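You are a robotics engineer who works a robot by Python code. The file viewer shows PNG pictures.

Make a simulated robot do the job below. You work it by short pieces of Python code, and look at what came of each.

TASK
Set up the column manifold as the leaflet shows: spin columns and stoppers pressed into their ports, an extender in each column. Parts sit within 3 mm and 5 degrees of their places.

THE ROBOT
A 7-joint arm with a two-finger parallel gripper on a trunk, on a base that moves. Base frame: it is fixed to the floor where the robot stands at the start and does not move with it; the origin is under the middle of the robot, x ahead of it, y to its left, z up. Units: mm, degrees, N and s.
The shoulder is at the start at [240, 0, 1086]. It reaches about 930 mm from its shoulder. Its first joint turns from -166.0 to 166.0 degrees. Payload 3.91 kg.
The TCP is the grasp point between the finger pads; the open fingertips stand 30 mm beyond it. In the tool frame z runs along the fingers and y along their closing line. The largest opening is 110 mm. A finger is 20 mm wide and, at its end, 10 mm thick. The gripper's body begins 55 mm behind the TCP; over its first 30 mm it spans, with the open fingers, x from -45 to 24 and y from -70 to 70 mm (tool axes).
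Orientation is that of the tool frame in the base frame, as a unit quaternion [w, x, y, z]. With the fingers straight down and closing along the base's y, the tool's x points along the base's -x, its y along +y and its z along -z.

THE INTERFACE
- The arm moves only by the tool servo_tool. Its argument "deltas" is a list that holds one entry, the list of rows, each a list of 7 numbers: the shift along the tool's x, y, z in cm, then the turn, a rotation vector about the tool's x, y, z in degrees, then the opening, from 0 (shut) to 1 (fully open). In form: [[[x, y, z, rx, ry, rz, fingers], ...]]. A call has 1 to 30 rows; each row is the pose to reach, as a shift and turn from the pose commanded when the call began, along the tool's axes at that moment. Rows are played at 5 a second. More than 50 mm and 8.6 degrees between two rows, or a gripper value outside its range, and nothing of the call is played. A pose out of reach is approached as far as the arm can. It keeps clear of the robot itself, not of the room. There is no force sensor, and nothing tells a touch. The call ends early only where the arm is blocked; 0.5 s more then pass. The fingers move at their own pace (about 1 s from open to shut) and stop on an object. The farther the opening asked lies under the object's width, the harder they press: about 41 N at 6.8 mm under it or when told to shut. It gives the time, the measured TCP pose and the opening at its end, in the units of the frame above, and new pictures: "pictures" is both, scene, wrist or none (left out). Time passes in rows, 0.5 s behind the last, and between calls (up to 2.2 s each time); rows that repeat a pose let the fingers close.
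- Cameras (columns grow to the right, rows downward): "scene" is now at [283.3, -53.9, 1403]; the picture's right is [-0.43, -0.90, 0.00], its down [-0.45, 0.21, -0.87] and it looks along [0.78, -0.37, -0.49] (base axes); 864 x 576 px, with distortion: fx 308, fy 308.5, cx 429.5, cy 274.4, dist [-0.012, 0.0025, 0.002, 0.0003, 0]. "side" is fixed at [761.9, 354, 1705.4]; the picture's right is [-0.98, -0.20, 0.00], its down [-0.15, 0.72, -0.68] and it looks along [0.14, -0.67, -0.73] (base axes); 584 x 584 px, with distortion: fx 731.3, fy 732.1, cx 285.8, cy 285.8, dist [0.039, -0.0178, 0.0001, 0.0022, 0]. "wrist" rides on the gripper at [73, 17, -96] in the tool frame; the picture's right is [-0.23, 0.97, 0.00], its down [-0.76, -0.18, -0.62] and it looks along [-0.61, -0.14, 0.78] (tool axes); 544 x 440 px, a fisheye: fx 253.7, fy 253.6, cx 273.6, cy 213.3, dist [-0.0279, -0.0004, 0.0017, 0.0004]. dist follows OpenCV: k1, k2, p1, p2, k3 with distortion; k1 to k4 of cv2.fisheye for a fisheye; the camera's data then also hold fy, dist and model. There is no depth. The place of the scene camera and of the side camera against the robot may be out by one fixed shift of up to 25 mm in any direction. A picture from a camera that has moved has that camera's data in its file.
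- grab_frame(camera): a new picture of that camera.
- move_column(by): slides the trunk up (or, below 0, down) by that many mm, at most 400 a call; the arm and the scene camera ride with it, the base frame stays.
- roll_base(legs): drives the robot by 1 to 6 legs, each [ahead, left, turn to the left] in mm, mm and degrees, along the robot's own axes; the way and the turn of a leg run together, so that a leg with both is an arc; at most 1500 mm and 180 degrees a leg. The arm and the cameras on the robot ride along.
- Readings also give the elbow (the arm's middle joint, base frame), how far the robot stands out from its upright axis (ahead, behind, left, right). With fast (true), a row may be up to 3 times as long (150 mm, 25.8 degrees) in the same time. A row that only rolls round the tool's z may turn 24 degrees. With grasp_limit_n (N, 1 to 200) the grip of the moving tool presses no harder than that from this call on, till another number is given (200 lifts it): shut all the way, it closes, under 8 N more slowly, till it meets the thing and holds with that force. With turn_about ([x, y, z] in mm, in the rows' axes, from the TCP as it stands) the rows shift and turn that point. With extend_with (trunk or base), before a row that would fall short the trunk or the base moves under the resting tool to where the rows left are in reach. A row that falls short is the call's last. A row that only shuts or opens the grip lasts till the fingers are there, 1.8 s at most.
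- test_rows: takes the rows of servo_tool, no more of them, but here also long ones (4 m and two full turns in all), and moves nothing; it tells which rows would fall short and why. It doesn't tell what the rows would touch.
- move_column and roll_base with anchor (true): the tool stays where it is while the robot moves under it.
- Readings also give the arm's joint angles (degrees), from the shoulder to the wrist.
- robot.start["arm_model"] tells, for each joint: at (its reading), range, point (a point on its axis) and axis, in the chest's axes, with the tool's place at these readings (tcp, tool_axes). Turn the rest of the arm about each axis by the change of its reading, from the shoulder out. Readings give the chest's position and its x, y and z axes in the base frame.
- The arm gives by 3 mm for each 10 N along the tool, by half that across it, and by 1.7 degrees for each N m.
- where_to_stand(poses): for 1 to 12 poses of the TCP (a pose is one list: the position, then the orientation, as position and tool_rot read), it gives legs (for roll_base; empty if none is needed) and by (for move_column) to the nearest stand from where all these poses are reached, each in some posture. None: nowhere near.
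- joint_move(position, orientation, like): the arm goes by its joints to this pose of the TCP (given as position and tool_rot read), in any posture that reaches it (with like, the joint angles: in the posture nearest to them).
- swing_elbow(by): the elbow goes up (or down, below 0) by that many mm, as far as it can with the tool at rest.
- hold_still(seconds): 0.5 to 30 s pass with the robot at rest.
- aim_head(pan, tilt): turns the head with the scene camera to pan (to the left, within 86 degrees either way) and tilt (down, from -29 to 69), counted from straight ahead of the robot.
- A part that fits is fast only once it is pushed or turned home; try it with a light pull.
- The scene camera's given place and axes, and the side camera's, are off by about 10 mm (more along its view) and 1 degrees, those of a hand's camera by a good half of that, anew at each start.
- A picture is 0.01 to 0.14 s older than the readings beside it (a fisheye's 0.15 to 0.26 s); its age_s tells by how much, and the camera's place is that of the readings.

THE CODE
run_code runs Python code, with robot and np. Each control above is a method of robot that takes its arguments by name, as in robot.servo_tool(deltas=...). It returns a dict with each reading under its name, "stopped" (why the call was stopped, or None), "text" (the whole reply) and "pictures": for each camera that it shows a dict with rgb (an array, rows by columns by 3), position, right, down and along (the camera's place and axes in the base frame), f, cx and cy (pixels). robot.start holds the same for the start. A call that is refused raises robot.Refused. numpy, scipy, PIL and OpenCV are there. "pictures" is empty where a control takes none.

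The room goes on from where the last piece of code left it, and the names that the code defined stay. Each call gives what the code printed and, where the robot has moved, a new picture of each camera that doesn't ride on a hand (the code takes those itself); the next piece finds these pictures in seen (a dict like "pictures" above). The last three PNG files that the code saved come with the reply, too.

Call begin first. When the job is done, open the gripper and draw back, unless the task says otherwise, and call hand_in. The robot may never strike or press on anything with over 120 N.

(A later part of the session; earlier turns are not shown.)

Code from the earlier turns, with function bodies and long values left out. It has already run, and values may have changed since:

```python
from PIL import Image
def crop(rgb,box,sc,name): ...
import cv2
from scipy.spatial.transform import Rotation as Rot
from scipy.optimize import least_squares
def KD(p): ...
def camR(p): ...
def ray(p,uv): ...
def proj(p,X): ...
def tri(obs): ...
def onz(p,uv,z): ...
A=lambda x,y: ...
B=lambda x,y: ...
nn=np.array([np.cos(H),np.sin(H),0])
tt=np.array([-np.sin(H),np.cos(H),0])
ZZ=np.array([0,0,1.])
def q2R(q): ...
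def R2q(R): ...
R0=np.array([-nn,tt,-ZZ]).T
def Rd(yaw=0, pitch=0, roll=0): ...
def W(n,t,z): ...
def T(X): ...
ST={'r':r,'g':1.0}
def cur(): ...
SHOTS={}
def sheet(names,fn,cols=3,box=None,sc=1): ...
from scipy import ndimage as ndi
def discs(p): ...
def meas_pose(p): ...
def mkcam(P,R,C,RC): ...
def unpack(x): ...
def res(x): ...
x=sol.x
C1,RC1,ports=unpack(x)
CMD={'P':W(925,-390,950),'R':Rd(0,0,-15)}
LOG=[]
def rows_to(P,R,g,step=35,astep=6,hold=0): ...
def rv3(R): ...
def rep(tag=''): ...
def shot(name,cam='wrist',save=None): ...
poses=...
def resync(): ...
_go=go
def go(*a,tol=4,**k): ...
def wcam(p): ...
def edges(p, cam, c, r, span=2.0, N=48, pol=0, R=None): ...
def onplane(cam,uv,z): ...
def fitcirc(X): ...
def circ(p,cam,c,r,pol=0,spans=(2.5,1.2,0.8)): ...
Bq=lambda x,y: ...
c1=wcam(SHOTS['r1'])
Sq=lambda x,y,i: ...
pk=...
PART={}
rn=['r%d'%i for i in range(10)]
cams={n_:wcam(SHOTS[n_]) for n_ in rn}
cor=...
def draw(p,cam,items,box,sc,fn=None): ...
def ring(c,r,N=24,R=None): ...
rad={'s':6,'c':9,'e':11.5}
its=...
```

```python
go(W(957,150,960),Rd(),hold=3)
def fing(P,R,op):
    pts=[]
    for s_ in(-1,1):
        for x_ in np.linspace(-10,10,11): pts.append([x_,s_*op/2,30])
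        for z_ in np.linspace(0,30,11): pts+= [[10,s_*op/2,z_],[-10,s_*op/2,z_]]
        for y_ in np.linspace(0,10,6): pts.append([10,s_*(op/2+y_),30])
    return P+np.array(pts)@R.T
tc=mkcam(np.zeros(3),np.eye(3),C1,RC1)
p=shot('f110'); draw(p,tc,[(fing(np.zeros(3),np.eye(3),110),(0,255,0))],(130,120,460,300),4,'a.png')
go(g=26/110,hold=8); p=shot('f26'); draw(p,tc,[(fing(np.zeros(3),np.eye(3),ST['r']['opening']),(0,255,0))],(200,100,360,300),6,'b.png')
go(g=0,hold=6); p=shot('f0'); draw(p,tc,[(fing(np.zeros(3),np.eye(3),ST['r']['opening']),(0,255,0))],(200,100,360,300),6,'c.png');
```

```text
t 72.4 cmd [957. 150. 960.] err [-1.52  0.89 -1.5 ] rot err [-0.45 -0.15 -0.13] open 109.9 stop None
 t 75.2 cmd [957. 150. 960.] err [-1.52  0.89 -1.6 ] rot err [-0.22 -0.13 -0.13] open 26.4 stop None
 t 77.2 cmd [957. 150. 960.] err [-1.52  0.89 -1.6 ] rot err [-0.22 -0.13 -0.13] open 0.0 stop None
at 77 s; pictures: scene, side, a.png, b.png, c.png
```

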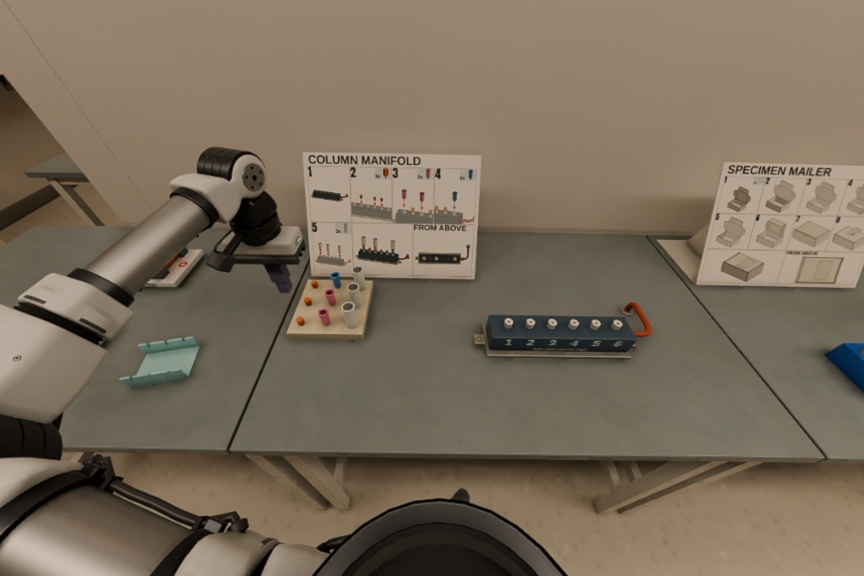

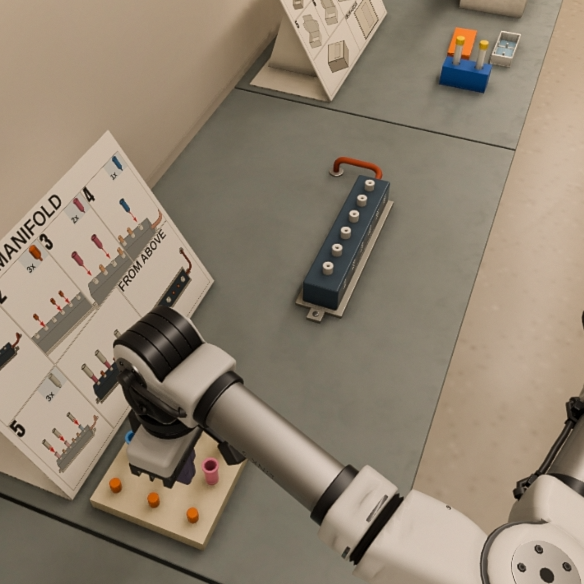

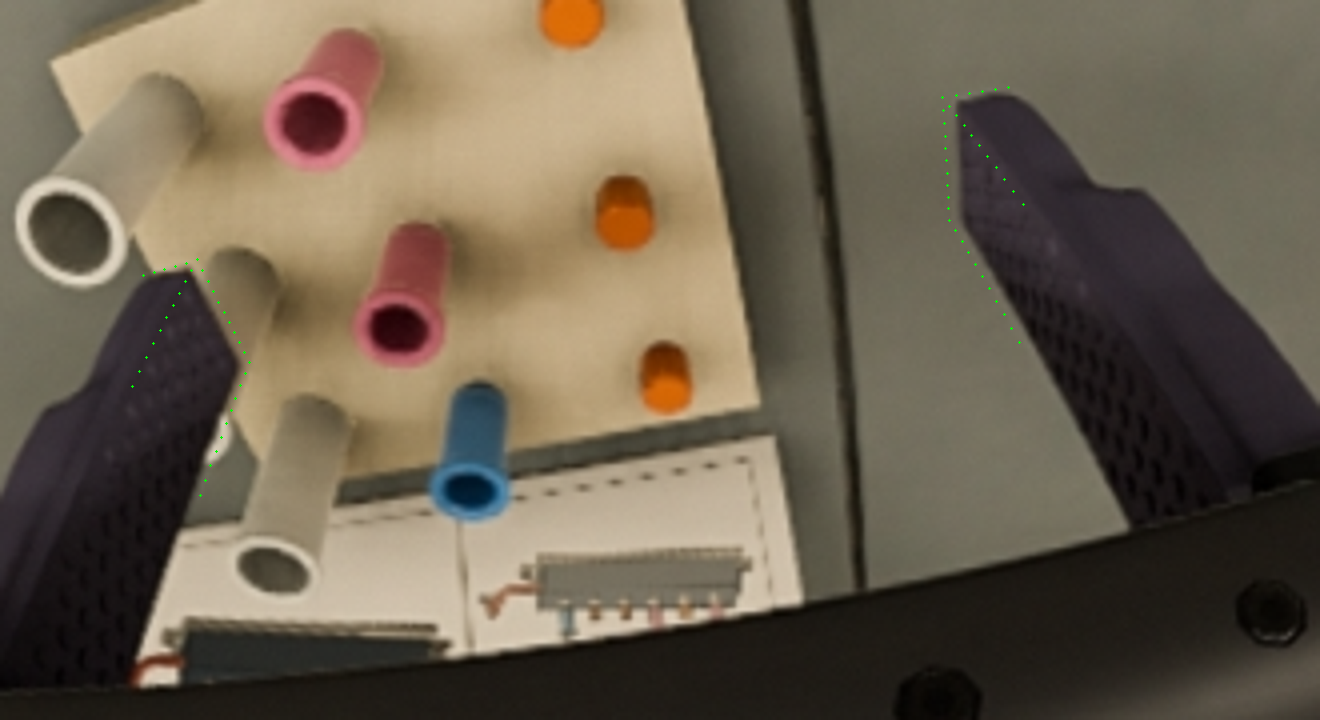

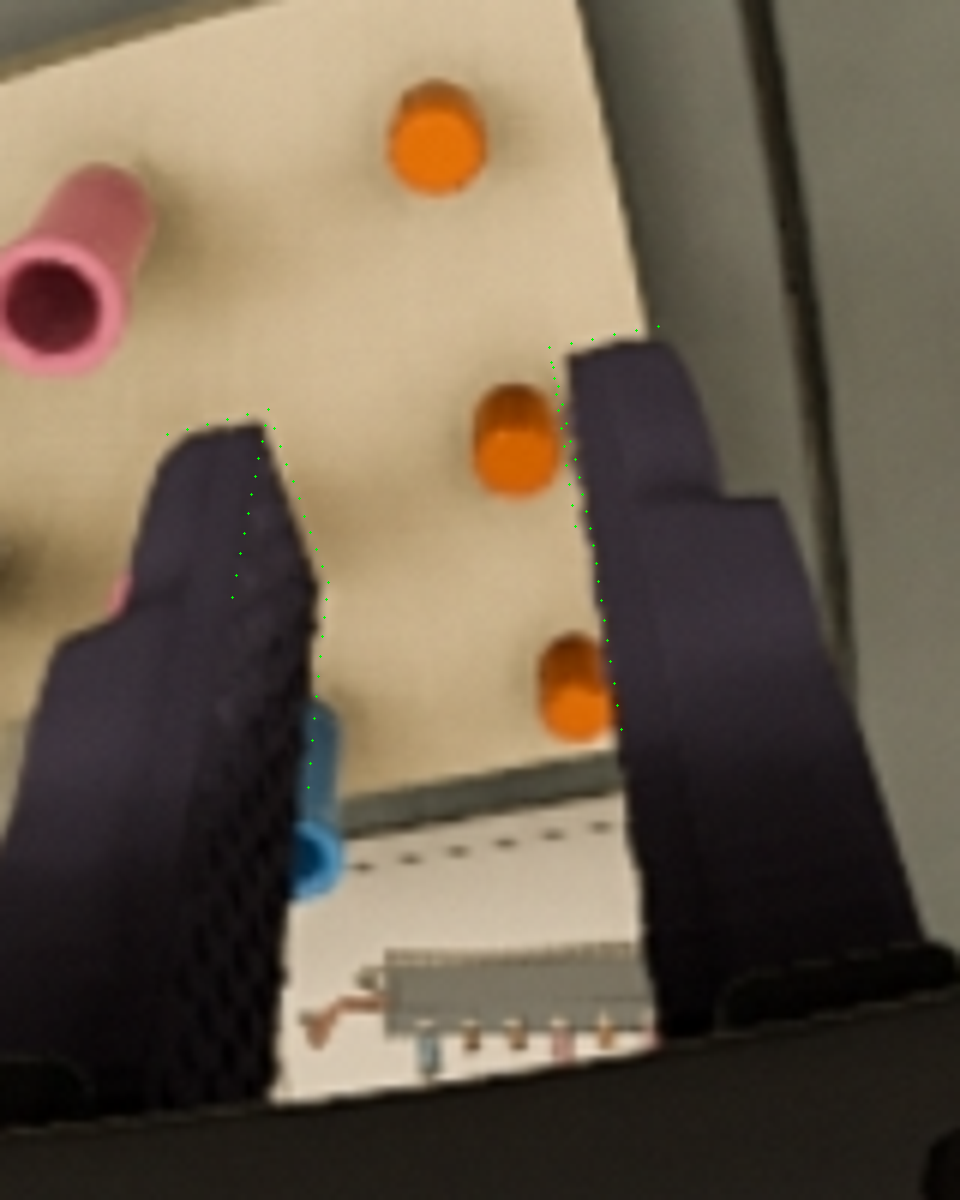

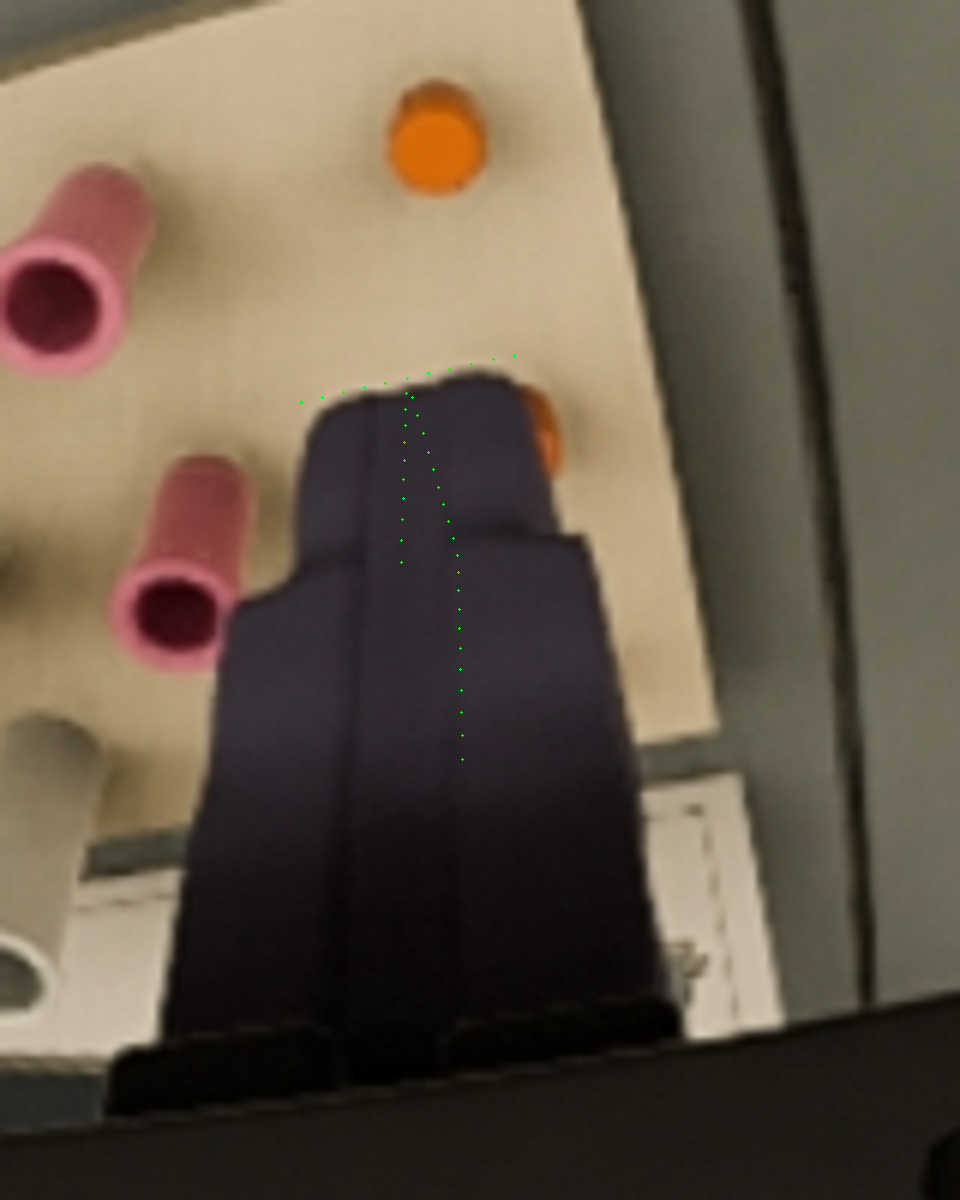

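```python
RAD={'s':7.0,'c':7.0,'e':10.5}; POL={'s':0,'c':1,'e':1}
def visible(cam,P,R,op,X):
    # mask of points not hidden by fingers/body (boxes in tool frame)
    o=(np.array(cam['position'])-P)@R; Xt=(X-P)@R; ok=np.ones(len(X),bool)
    boxes=[([-11,op/2-0.2,-60],[11,op/2+11.5,31]),([-11,-op/2-11.5,-60],[11,-op/2+0.2,31]),([-12,op/2+1,-60],[12,op/2+19,12]),([-12,-op/2-19,-60],[12,-op/2-1,12]),([-45,-72,-90],[26,72,-53])]
    d=Xt-o
    for lo,hi in boxes:
        t0=(np.array(lo)-o)/d; t1=(np.array(hi)-o)/d
        a=np.minimum(t0,t1).max(1); b=np.maximum(t0,t1).min(1); ok&=~((a<b)&(a<1)&(b>0))
    return ok
def lm_edges(p,P,R,lms,span):
    cam=mkcam(P,R,C1,RC1); out={}
    for k,(c,r,pol) in lms.items():
        uvc=proj(cam,c)[0]
        if not(10<uvc[0]<534 and 5<uvc[1]<300) or np.hypot(uvc[0]-273,uvc[1]-213)>255: continue
        uv,g=edges(p,cam,np.array(c),r,span,pol=pol)
        if len(uv)<8: continue
        ok=visible(cam,P,R,p['open'],onplane(cam,uv,c[2]))
        if ok.sum()>=12: out[k]=uv[ok]
    return out
def locate(p,lms,P0=None,Rp=None,sp=0.7,sr=0.12,spans=(2.5,1.2,0.8),verbose=False):
    if P0 is None: P0,Rp=meas_pose(p)
    e=np.zeros(6)
    pose=lambda e:(P0+e[:3],Rot.from_rotvec(np.radians(e[3:])).as_matrix()@Rp)
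    for span in spans:
        E=lm_edges(p,*pose(e),lms,span); ks=list(E)
        def f(q):
            cam=mkcam(*pose(q[:6]),C1,RC1)
            o=[(np.linalg.norm(onplane(cam,E[k],lms[k][0][2])[:,:2]-lms[k][0][:2],axis=1)-lms[k][1]-q[6+i])/0.25 for i,k in enumerate(ks)]
            o=np.concatenate(o) if o else np.zeros(0)
            o=np.sign(o)*np.sqrt(np.log1p(o**2))
            return np.r_[o*0.7,q[:3]/sp,q[3:6]/sr,q[6:]/0.3]
        so=least_squares(f,np.r_[e,np.zeros(len(ks))]); e=so.x[:6]
    P,R=pose(e)
    if verbose: print('loc',T(e[:3]),e[3:],{k:(len(E[k]),round(so.x[6+i],2)) for i,k in enumerate(ks)})
    return P,R,E
PART={k:W(*np.r_[T(v)[:2],{'s':835,'c':861,'e':881}[k[0]]]) for k,v in PART.items()}
lmR=lambda: {k:(v,RAD[k[0]],POL[k[0]]) for k,v in PART.items()}
rn=['r%d'%i for i in range(10)]+['f110']
EE=[];MPr=[meas_pose(SHOTS[n_]) for n_ in rn]
for n_ in rn:
    P,R,E=locate(SHOTS[n_],lmR(),spans=(2.5,1.5,1.2),verbose=True); EE.append(E)
keys=list(PART)
def f(q):
    xy=q[:18].reshape(9,2); z=dict(zip('sce',q[18:21])); rr=dict(zip('sce',q[21:24])); e=q[24:].reshape(-1,6); o=[]
    for i,(P,R) in enumerate(MPr):
        cam=mkcam(P+e[i,:3],Rot.from_rotvec(np.radians(e[i,3:])).as_matrix()@R,C1,RC1)
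        for k,uv in EE[i].items():
            o.append((np.linalg.norm(onplane(cam,uv,z[k[0]])[:,:2]-xy[keys.index(k)],axis=1)-rr[k[0]])/0.25)
    o=np.concatenate(o); o=np.sign(o)*np.sqrt(np.log1p(o**2))
    return np.r_[o*.7,(e[:,:3]/.5).ravel(),(e[:,3:]/.1).ravel()]
so=least_squares(f,np.r_[np.array([PART[k][:2] for k in keys]).ravel(),835,861,881,7,7,10.5,np.zeros(6*len(rn))],max_nfev=25)
q=so.x; print(q[18:24]); 
for i,k in enumerate(keys): PART[k]=np.r_[q[2*i:2*i+2],q[18+'sce'.index(k[0])]]; print(k,T(PART[k]))
print(q[24:].reshape(-1,6))
```

```text
loc [ 0.08  0.39 -0.53] [-0.36  0.01 -0.06] {'s0': (48, np.float64(0.1)), 's1': (48, np.float64(-0.0)), 's2': (48, np.float64(0.34)), 'c0': (48, np.float64(0.28)), 'c1': (48, np.float64(0.01)), 'c2': (48, np.float64(0.02)), 'e0': (48, np.float64(-0.29)), 'e1': (48, np.float64(-0.58)), 'e2': (48, np.float64(-0.43))}
loc [-0.41  0.17 -1.35] [-0.33 -0.02 -0.05] {'s0': (48, np.float64(0.07)), 's1': (48, np.float64(-0.08)), 's2': (48, np.float64(0.01)), 'c0': (48, np.float64(0.34)), 'c1': (48, np.float64(0.37)), 'c2': (48, np.float64(0.07)), 'e0': (48, np.float64(-0.24)), 'e1': (48, np.float64(-0.05)), 'e2': (48, np.float64(-0.26))}
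loc [ 0.35  0.71 -0.91] [-0.21  0.08  0.05] {'s0': (48, np.float64(-0.02)), 's1': (48, np.float64(-0.09)), 's2': (48, np.float64(-0.14)), 'c0': (48, np.float64(0.22)), 'c1': (48, np.float64(-0.03)), 'c2': (48, np.float64(0.09)), 'e0': (48, np.float64(-0.24)), 'e1': (48, np.float64(-0.35)), 'e2': (27, np.float64(0.3))}
loc [-0.04  0.06 -1.18] [-0.31 -0.06 -0.23] {'s0': (48, np.float64(0.22)), 's1': (48, np.float64(-0.07)), 's2': (48, np.float64(-0.2)), 'c0': (48, np.float64(0.18)), 'c1': (48, np.float64(0.19)), 'c2': (48, np.float64(0.3)), 'e0': (48, np.float64(-0.17)), 'e1': (48, np.float64(-0.04)), 'e2': (48, np.float64(-0.26))}
loc [ 0.18  0.41 -0.09] [-0.12 -0.03  0.02] {'s0': (48, np.float64(0.1)), 's1': (48, np.float64(0.11)), 's2': (48, np.float64(0.21)), 'c0': (48, np.float64(0.25)), 'c1': (48, np.float64(-0.03)), 'c2': (48, np.float64(0.18)), 'e0': (48, np.float64(-0.24)), 'e1': (27, np.float64(-0.64)), 'e2': (29, np.float64(-0.21))}
loc [-0.13  1.28 -0.82] [-0.39 -0.12 -0.16] {'s0': (48, np.float64(0.23)), 's1': (48, np.float64(0.22)), 'c0': (48, np.float64(0.27)), 'c1': (48, np.float64(0.19)), 'c2': (48, np.float64(0.17)), 'e0': (48, np.float64(-0.24)), 'e1': (48, np.float64(-0.22)), 'e2': (48, np.float64(-0.22))}
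loc [ 0.07 -0.36 -1.96] [-0.43 -0.01 -0.1 ] {'s0': (48, np.float64(0.28)), 's1': (48, np.float64(0.08)), 's2': (30, np.float64(0.11)), 'c0': (48, np.float64(0.2)), 'c1': (48, np.float64(0.21)), 'c2': (48, np.float64(0.14)), 'e0': (48, np.float64(-0.24)), 'e1': (48, np.float64(-0.3)), 'e2': (48, np.float64(-0.19))}
loc [ 0.62  0.74 -0.55] [-0.46  0.13 -0.1 ] {'s0': (28, np.float64(0.41)), 's1': (48, np.float64(-0.04)), 's2': (48, np.float64(-0.11)), 'c0': (48, np.float64(0.33)), 'c1': (48, np.float64(0.15)), 'c2': (48, np.float64(0.32)), 'e0': (48, np.float64(-0.2)), 'e1': (48, np.float64(-0.37)), 'e2': (48, np.float64(-0.27))}
loc [ 0.23  0.26 -0.34] [-0.57 -0.05  0.  ] {'s0': (48, np.float64(0.37)), 's1': (48, np.float64(0.26)), 's2': (48, np.float64(-0.1)), 'c0': (48, np.float64(0.15)), 'c1': (48, np.float64(0.04)), 'c2': (48, np.float64(0.01)), 'e0': (48, np.float64(-0.18)), 'e1': (48, np.float64(-0.48)), 'e2': (48, np.float64(-0.34))}
loc [ 0.49  0.34 -1.28] [-0.48 -0.05 -0.09] {'s0': (14, np.float64(0.09)), 's1': (48, np.float64(0.31)), 's2': (48, np.float64(0.29)), 'c0': (48, np.float64(0.25)), 'c1': (48, np.float64(0.02)), 'c2': (48, np.float64(-0.09)), 'e0': (48, np.float64(-0.27)), 'e1': (48, np.float64(-0.32)), 'e2': (48, np.float64(-0.45))}
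loc [ 0.39  0.41 -0.11] [-0.35  0.06  0.02] {'s0': (48, np.float64(-0.05)), 's1': (48, np.float64(0.03)), 's2': (48, np.float64(0.39)), 'c0': (48, np.float64(0.19)), 'c1': (48, np.float64(0.07)), 'c2': (48, np.float64(-0.08)), 'e0': (48, np.float64(-0.19)), 'e2': (44, np.float64(-0.37))}
[838.89 863.03 882.12   6.87   7.15  10.21]
s0 [956.24 150.06 838.89]
s1 [1010.98  150.08  838.89]
s2 [1065.61  150.18  838.89]
c0 [956.25  95.14 863.03]
c1 [1010.99   95.18  863.03]
c2 [1065.77   95.41  863.03]
e0 [956.4   40.39 882.12]
e1 [1010.98   40.5   882.12]
e2 [1065.84   40.5   882.12]
[[ 0.08 -0.06  0.27 -0.09  0.02 -0.07]
 [-0.65 -0.08 -0.32  0.02 -0.   -0.02]
 [ 0.18  0.45  0.38  0.06 -0.03  0.04]
 [-0.53 -0.06 -0.34  0.01 -0.04 -0.08]
 [ 0.    0.01  0.74  0.   -0.01  0.  ]
 [-0.02  1.06 -0.12  0.03 -0.01 -0.04]
 [-0.26 -0.59 -1.16 -0.14  0.07 -0.02]
 [ 0.27  0.34  0.15  0.12  0.01  0.07]
 [ 0.02 -0.26  0.54  0.01 -0.15  0.1 ]
 [ 0.41 -0.16 -0.6  -0.02 -0.13  0.01]
 [ 0.49 -0.65  0.46 -0.08 -0.02  0.02]]
at 77 s; pictures: none, as the robot has not moved
```

```python
RAD={'s':6.9,'c':7.15,'e':10.2}
tgt=PART['s0']
go(np.r_[tgt[:2],900],Rd(),g=28/110,hold=5)
p=shot('h0'); P,R,E=locate(p,lmR(),verbose=True)
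print('true-cmd',T(P-CMD['P']),rv3(R@CMD['R'].T))
cam=mkcam(P,R,C1,RC1)
its=[(ring(PART[k],RAD[k[0]]),(0,255,0)) for k in PART]+[(ring(np.r_[PART[k][:2],823],7),(0,0,255)) for k in('s0','s1','s2')]
draw(p,cam,its,(200,100,360,260),7,'a.png')
P8,R8,_=locate(SHOTS['r8'],lmR())
its+=[(np.array([W(a,b,823) for a in np.linspace(931,1091,17) for b in(15.3,175.3)]+[W(a,b,823) for b in np.linspace(15.3,175.3,17) for a in(931,1091)]),(255,0,0))]
draw(SHOTS['r8'],mkcam(P8,R8,C1,RC1),its,(180,0,420,210),6,'b.png');
```

```text
t 78.7 cmd [956.24 150.06 900.  ] err [-1.22 -0.57 -1.1 ] rot err [-0.22 -0.13 -0.13] open 27.9 stop None
loc [ 0.15 -0.39 -0.08] [-0.02  0.11  0.05] {'s0': (48, np.float64(-0.04)), 's1': (48, np.float64(-0.12)), 'c0': (48, np.float64(-0.01)), 'e0': (48, np.float64(-0.07)), 'e1': (20, np.float64(-0.17))}
true-cmd [-0.07 -1.05 -0.9 ] [-0.36 -0.09 -0.02]
at 79 s; pictures: scene, side, a.png, b.png
```

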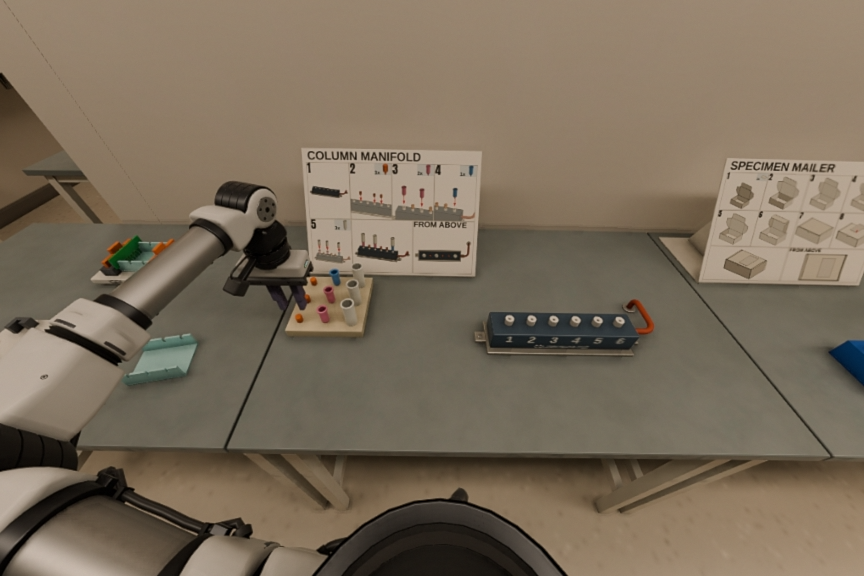

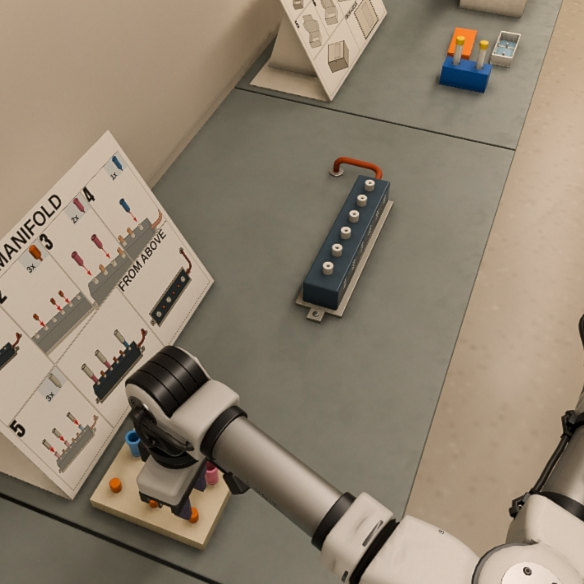

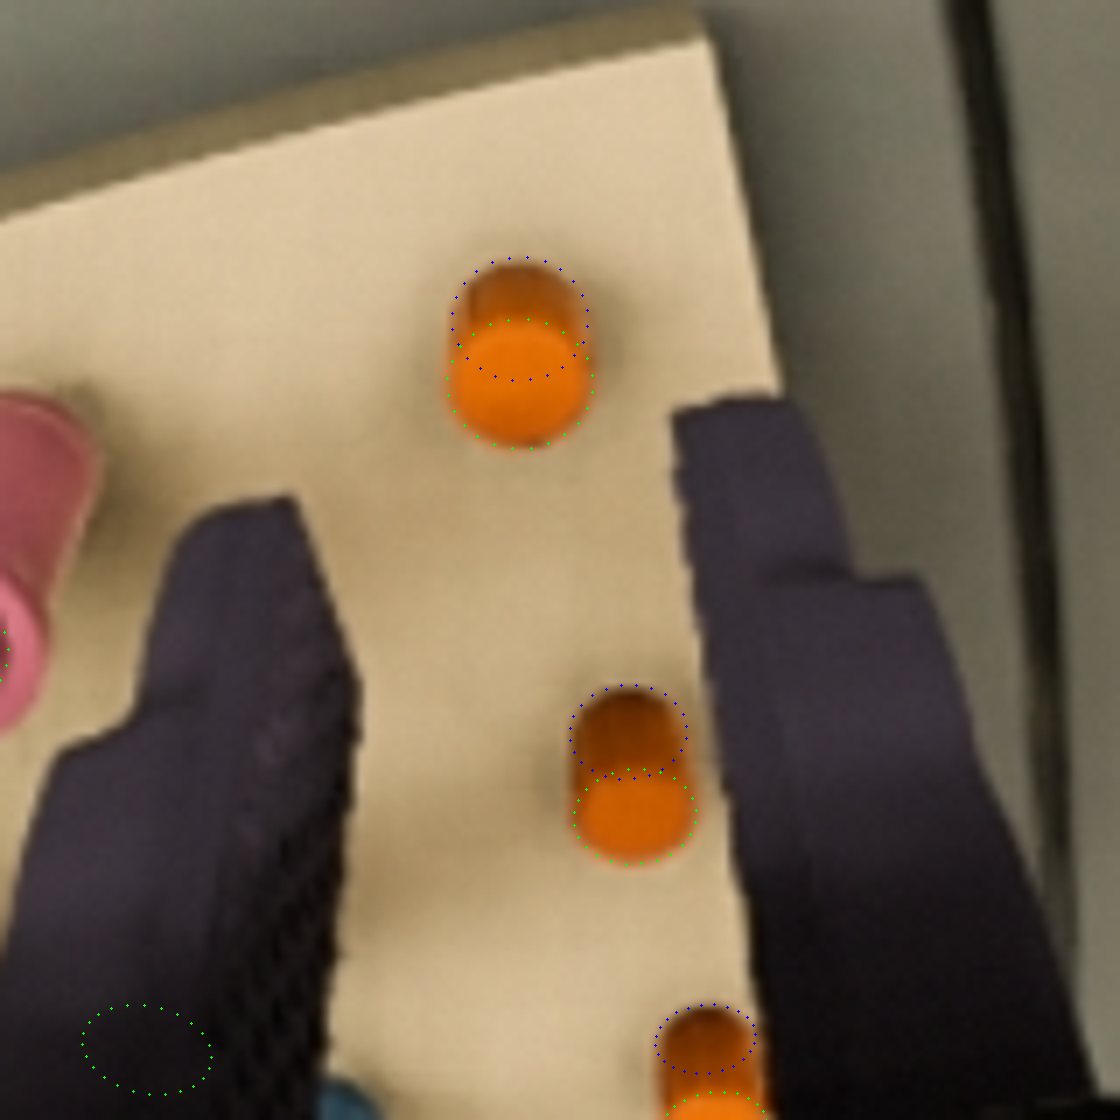

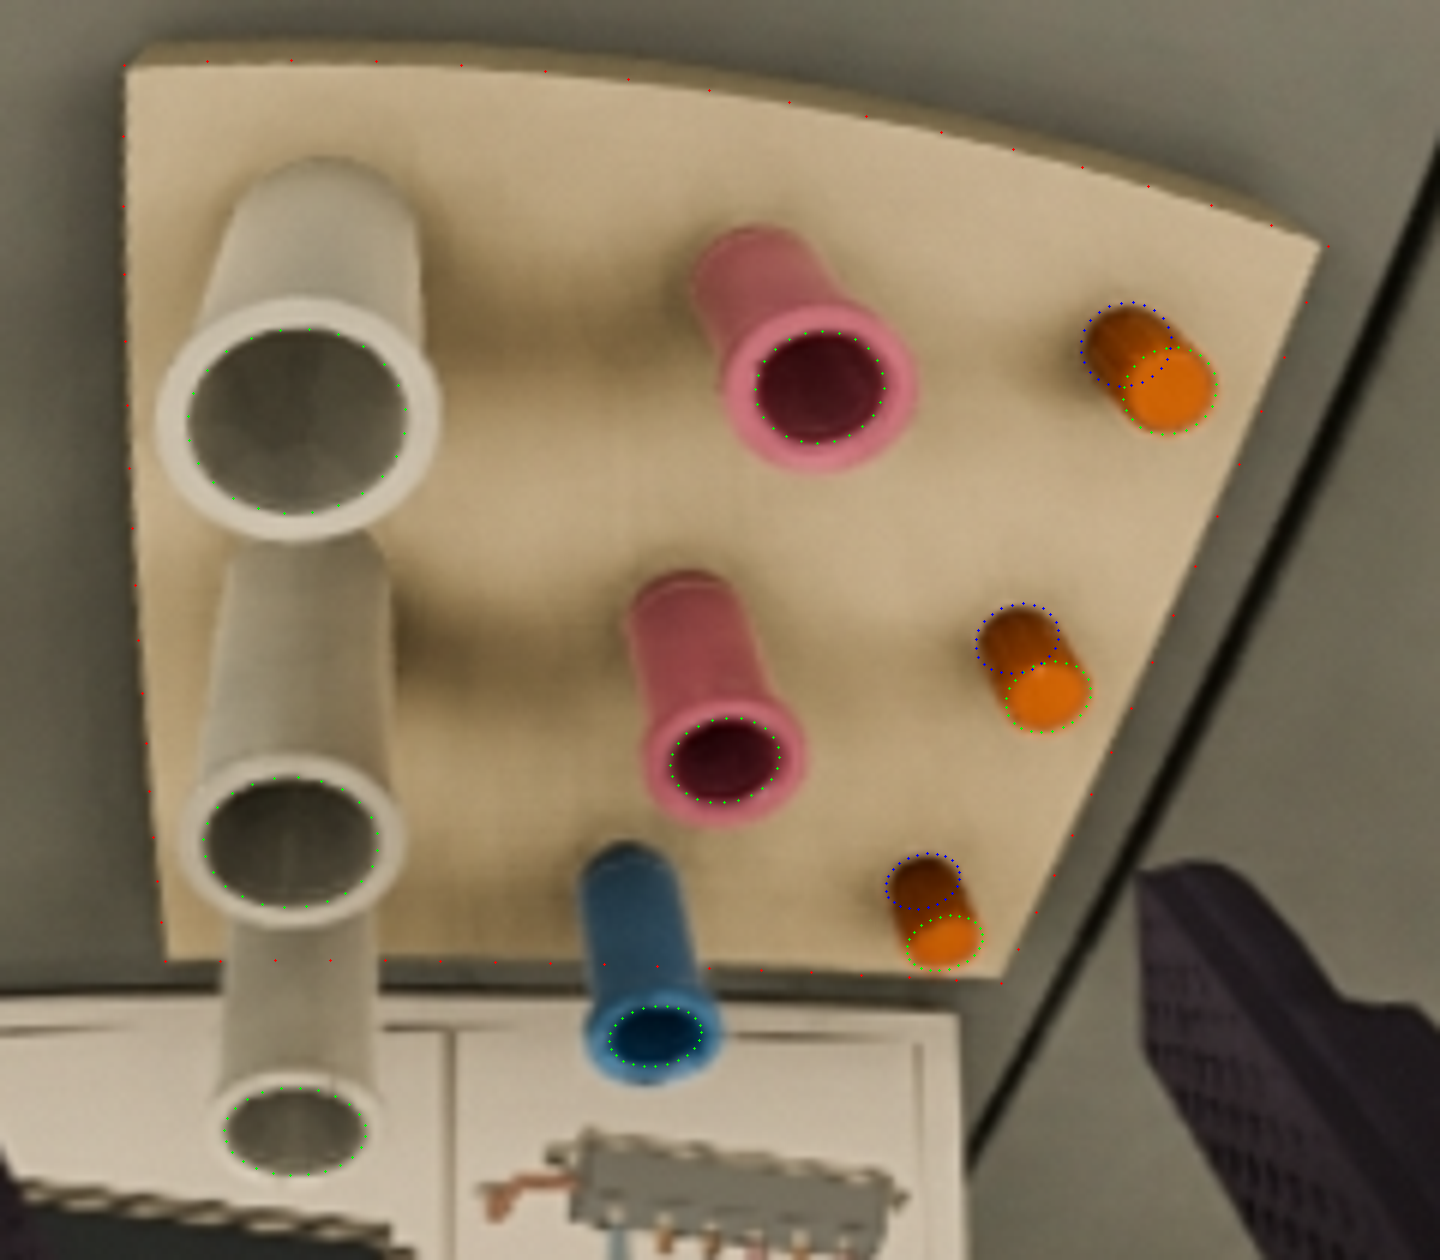

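```python
def sync(name,lms,**k):
    p=shot(name); P,R,E=locate(p,lms,**k)
    print(name,'true-cmd',T(P-CMD['P']),rv3(R@CMD['R'].T),'true',T(P),rv3(R@R0.T),list(E))
    p['P'],p['Rt']=P,R
    return p,P,R
def adopt(P,R): CMD['P'],CMD['R']=P.copy(),R.copy()
adopt(P,R)
YO=0.4
go(np.r_[tgt[:2],875]-YO*tt,Rd(),hold=3,step=10)
p,P,R=sync('h1',lmR()); adopt(P,R)
go(np.r_[tgt[:2],856]-YO*tt,Rd(),hold=3,step=6)
p,P,R=sync('h2',lmR())
cam=mkcam(P,R,C1,RC1)
its=[(ring(PART[k],RAD[k[0]]),(0,255,0)) for k in PART]
draw(p,cam,its,(200,100,360,260),7,'a.png');
```

```text
t 80.0 cmd [956.24 149.66 875.  ] err [-1.82 -0.18 -1.  ] rot err [ 0.13 -0.22 -0.13] open 27.9 stop None
h1 true-cmd [-0.19 -0.56 -0.07] [ 0.09 -0.21 -0.05] true [956.04 149.1  874.93] [ 0.09 -0.21 -0.05] ['s0', 's1', 'c0', 'e0']
 t 81.5 cmd [956.24 149.66 856.  ] err [-0.42  1.59  0.2 ] rot err [ 0.19  0.48 -0.01] open 27.9 stop None
h2 true-cmd [-0.07  0.56  0.57] [0.09 0.44 0.08] true [956.17 150.22 856.57] [0.09 0.44 0.08] ['s0', 's1', 'c0', 'e0']
at 82 s; pictures: scene, side, a.png
```

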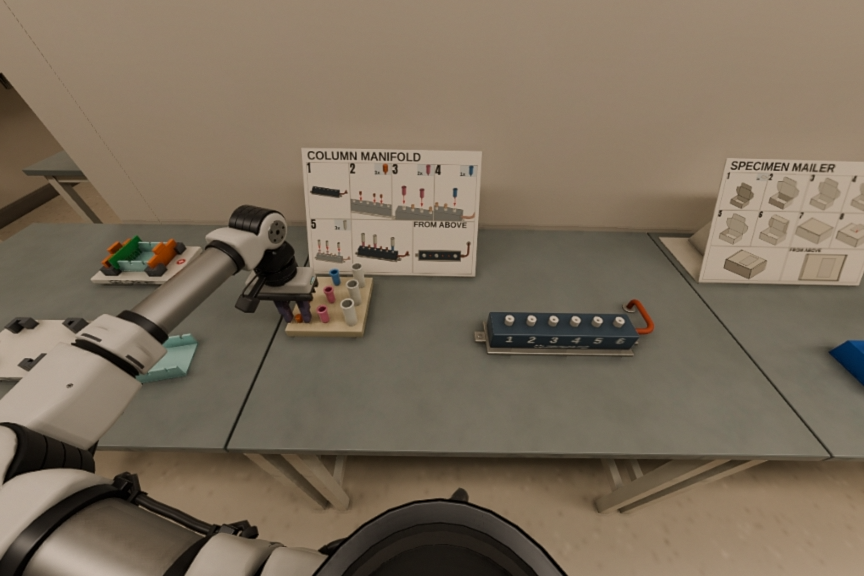

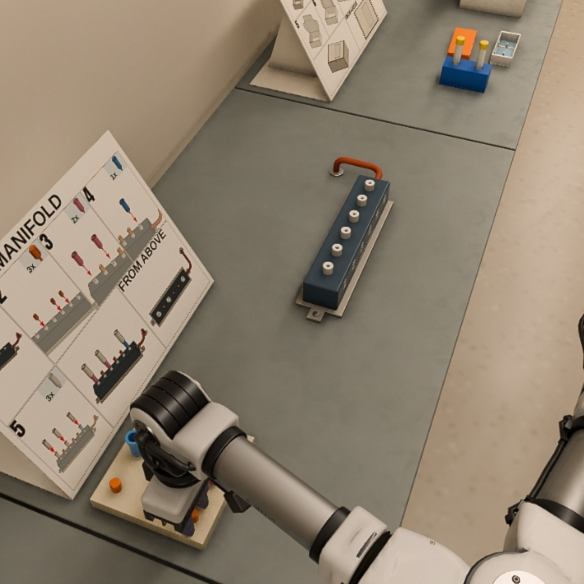

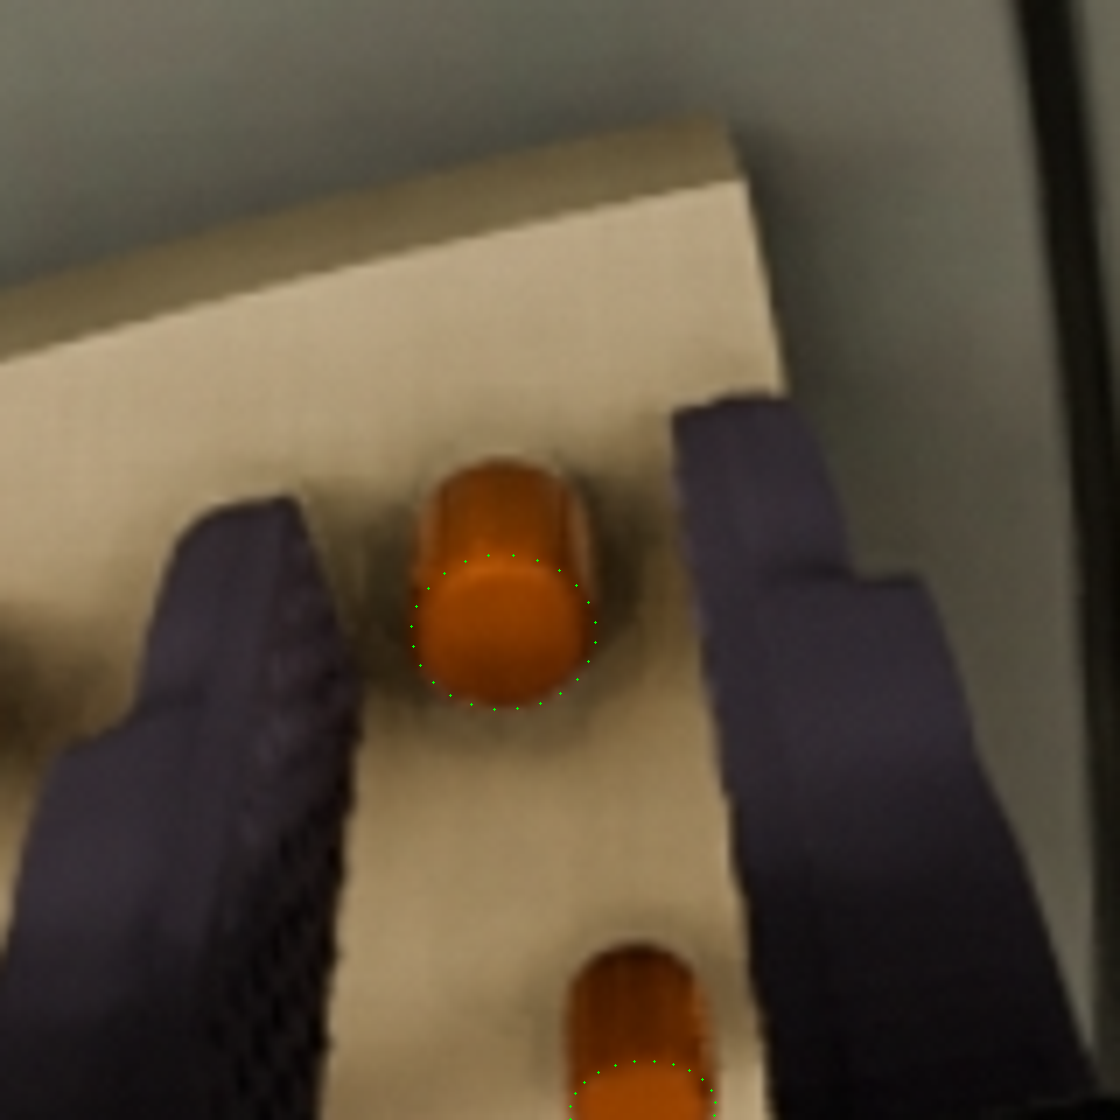

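```python
def grip(g,n=5,**k):
    r=robot.servo_tool(deltas=[[[0,0,0,0,0,0,float(g)]]*n],**k); ST['r']=r; ST['g']=g; rep('grip')
def zoom(names,fn,box=(215,130,335,250),sc=6):
    sheet(names,fn,len(names),box,sc)
go(CMD['P']-0.3*tt,Rot.from_rotvec(np.radians(-0.2)*tt).as_matrix()@CMD['R'])
grip(0)
del PART['s0']
p,P,R=sync('g0',lmR()); Pg,Rg=P,R
go(CMD['P']+[0,0,6],step=3,hold=2); shot('g1')
go(CMD['P']+[0,0,40],step=8,hold=3); shot('g2')
zoom(['g0','g1','g2'],'a.png',(225,140,315,250),6)
crop(SHOTS['g2']['rgb'],(150,40,400,260),4,'b.png')
```

```text
t 82.0 cmd [956.24 149.36 856.  ] err [-0.85  0.9   0.1 ] rot err [ 0.19  0.68 -0.01] open 27.9 stop None
grip t 83.6 cmd [956.24 149.36 856.  ] err [-1.06  0.97  0.1 ] rot err [ 0.02 -0.03 -0.13] open 12.3 stop None
g0 true-cmd [-0.15  0.7  -0.41] [ 0.07  0.02 -0.04] true [956.09 150.05 855.59] [ 0.07 -0.18 -0.04] ['c0', 'e0']
 t 84.5 cmd [956.24 149.36 862.  ] err [ 0.12 -0.55 -0.1 ] rot err [ 0.02 -0.03 -0.13] open 12.3 stop None
 t 86.2 cmd [956.24 149.36 902.  ] err [-0.23  1.42  0.3 ] rot err [ 0.02 -0.03 -0.13] open 12.3 stop None
at 86 s; pictures: scene, side, a.png, b.png
```

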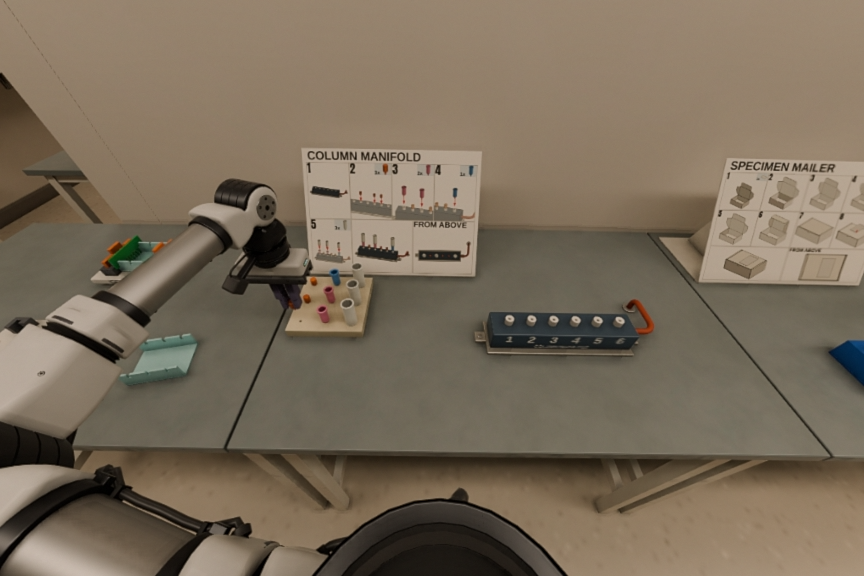

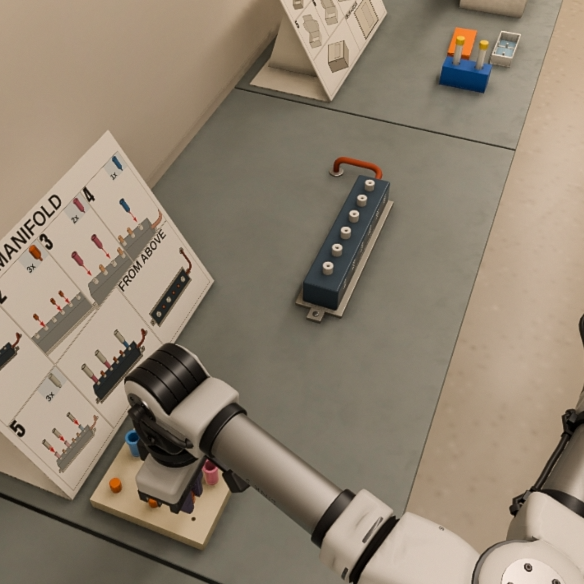

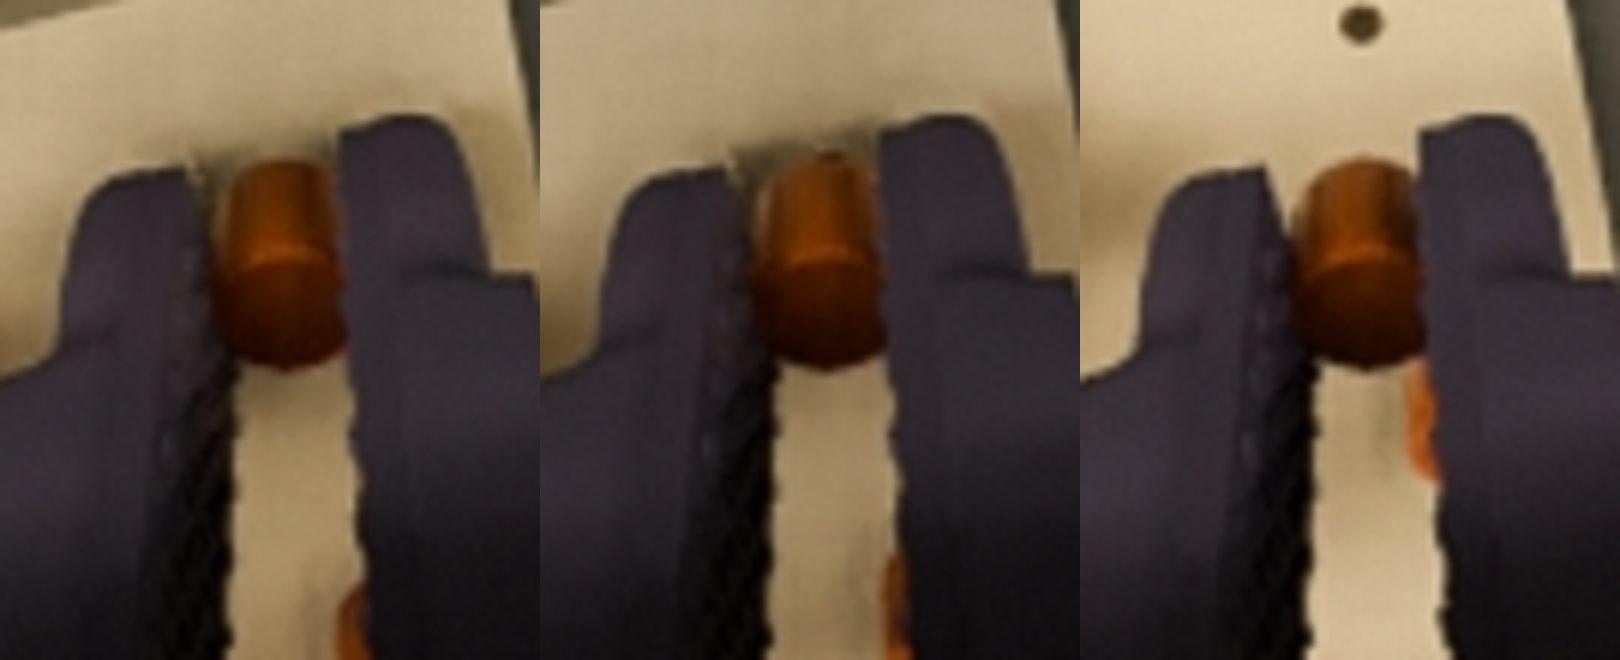

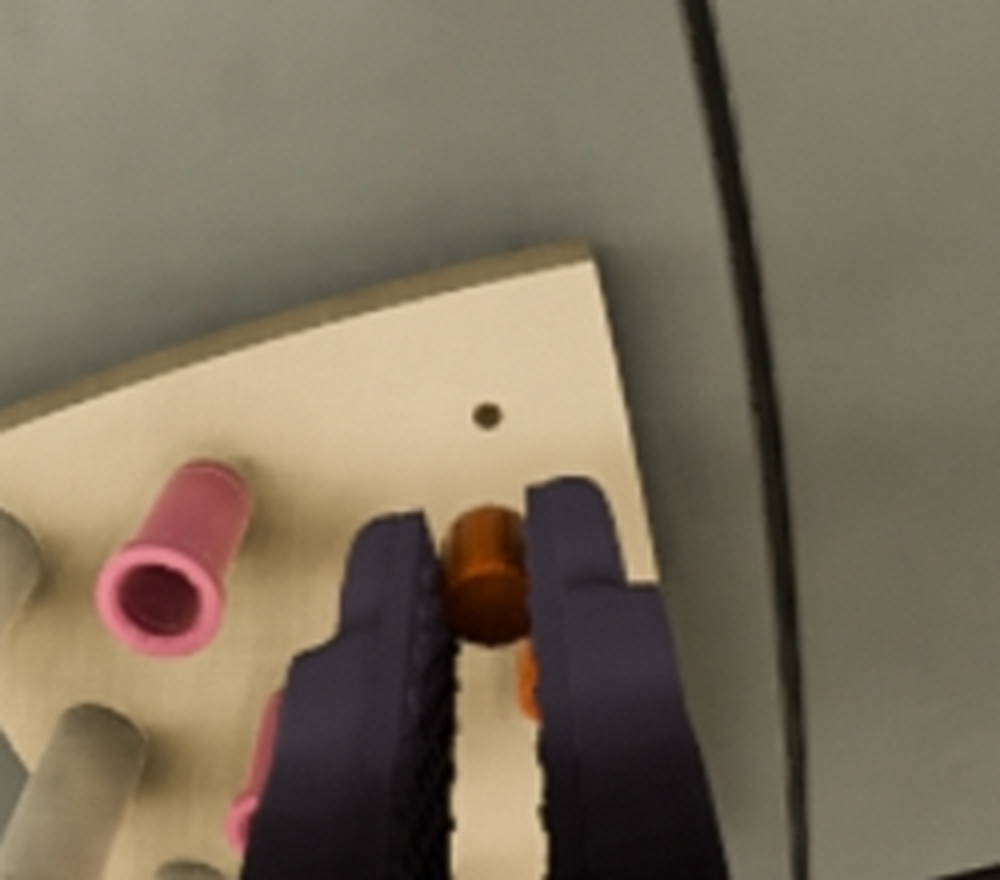

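```python
def tool_of(X,P,R): return R.T@(np.array(X)-P)
held=tool_of(np.r_[tgt[:2],822],Pg,Rg); print('stopper base in tool',held)
lmM={'p%d'%(i+1):(ports[i].copy(),7.5,-1) for i in range(6)}
for n_ in ['m2','m3','m4','m12','m7']:
    locate(SHOTS[n_],lmM,verbose=True)
go(np.r_[tgt[:2],960],Rd())
go(W(940,-200,960),Rd())
go(np.r_[ports[1][:2],930],Rd(),hold=4)
p,P,R=sync('i0',lmM,verbose=True)
cam=mkcam(P,R,C1,RC1)
draw(p,cam,[(ring(c,r_),(0,255,0)) for c,r_,_ in lmM.values()],(150,90,400,260),5,'a.png');
crop(seen['scene']['rgb'] if False else robot.grab_frame(camera='scene')['pictures']['scene']['rgb'],(460,240,660,370),6,'b.png')
```

```text
stopper base in tool [-0.04 -0.04 33.59]
loc [-0.18  0.81 -1.04] [ 0.02  0.02 -0.06] {'p1': (48, np.float64(0.44)), 'p2': (36, np.float64(0.41)), 'p3': (48, np.float64(0.42)), 'p4': (48, np.float64(0.41)), 'p5': (34, np.float64(0.41)), 'p6': (48, np.float64(0.41))}
loc [ 0.05 -0.73  0.08] [-0.03  0.03 -0.03] {'p1': (48, np.float64(0.44)), 'p2': (48, np.float64(0.41)), 'p3': (48, np.float64(0.42)), 'p4': (25, np.float64(0.41)), 'p5': (48, np.float64(0.41)), 'p6': (48, np.float64(0.39))}
loc [ 0.2  -0.93 -0.52] [-0.03  0.02  0.03] {'p1': (48, np.float64(0.41)), 'p2': (48, np.float64(0.44)), 'p3': (28, np.float64(0.4)), 'p4': (48, np.float64(0.43)), 'p5': (48, np.float64(0.41)), 'p6': (48, np.float64(0.42))}
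loc [ 0.15  0.31 -0.3 ] [-0.04  0.04  0.04] {'p1': (48, np.float64(0.41)), 'p2': (48, np.float64(0.43)), 'p3': (48, np.float64(0.41)), 'p4': (48, np.float64(0.42)), 'p5': (48, np.float64(0.39)), 'p6': (48, np.float64(0.4))}
loc [-0.01 -0.65  0.84] [0.03 0.   0.03] {'p1': (20, np.float64(0.32)), 'p2': (48, np.float64(0.4)), 'p3': (48, np.float64(0.4)), 'p4': (48, np.float64(0.42)), 'p5': (48, np.float64(0.43)), 'p6': (48, np.float64(0.43))}
 t 87.1 cmd [956.24 150.06 960.  ] err [1.58 0.84 1.6 ] rot err [ 0.07  0.47 -0.13] open 12.3 stop None
 t 89.8 cmd [ 940. -200.  960.] err [0.15 1.85 1.6 ] rot err [-0.04  0.46 -0.13] open 12.2 stop None
 t 91.4 cmd [ 933.92 -328.3   930.  ] err [0.7  1.64 0.  ] rot err [-0.04  0.46 -0.13] open 12.2 stop None
loc [-0.35 -0.14 -1.07] [0.05 0.01 0.04] {'p1': (48, np.float64(0.45)), 'p2': (34, np.float64(0.41)), 'p3': (48, np.float64(0.4)), 'p4': (48, np.float64(0.43)), 'p5': (48, np.float64(0.42)), 'p6': (48, np.float64(0.39))}
i0 true-cmd [ 0.75  0.91 -0.69] [-0.01  0.39 -0.07] true [ 934.67 -327.39  929.31] [-0.01  0.39 -0.07] ['p1', 'p2', 'p3', 'p4', 'p5', 'p6']
at 91 s; pictures: scene, side, a.png, b.png
```

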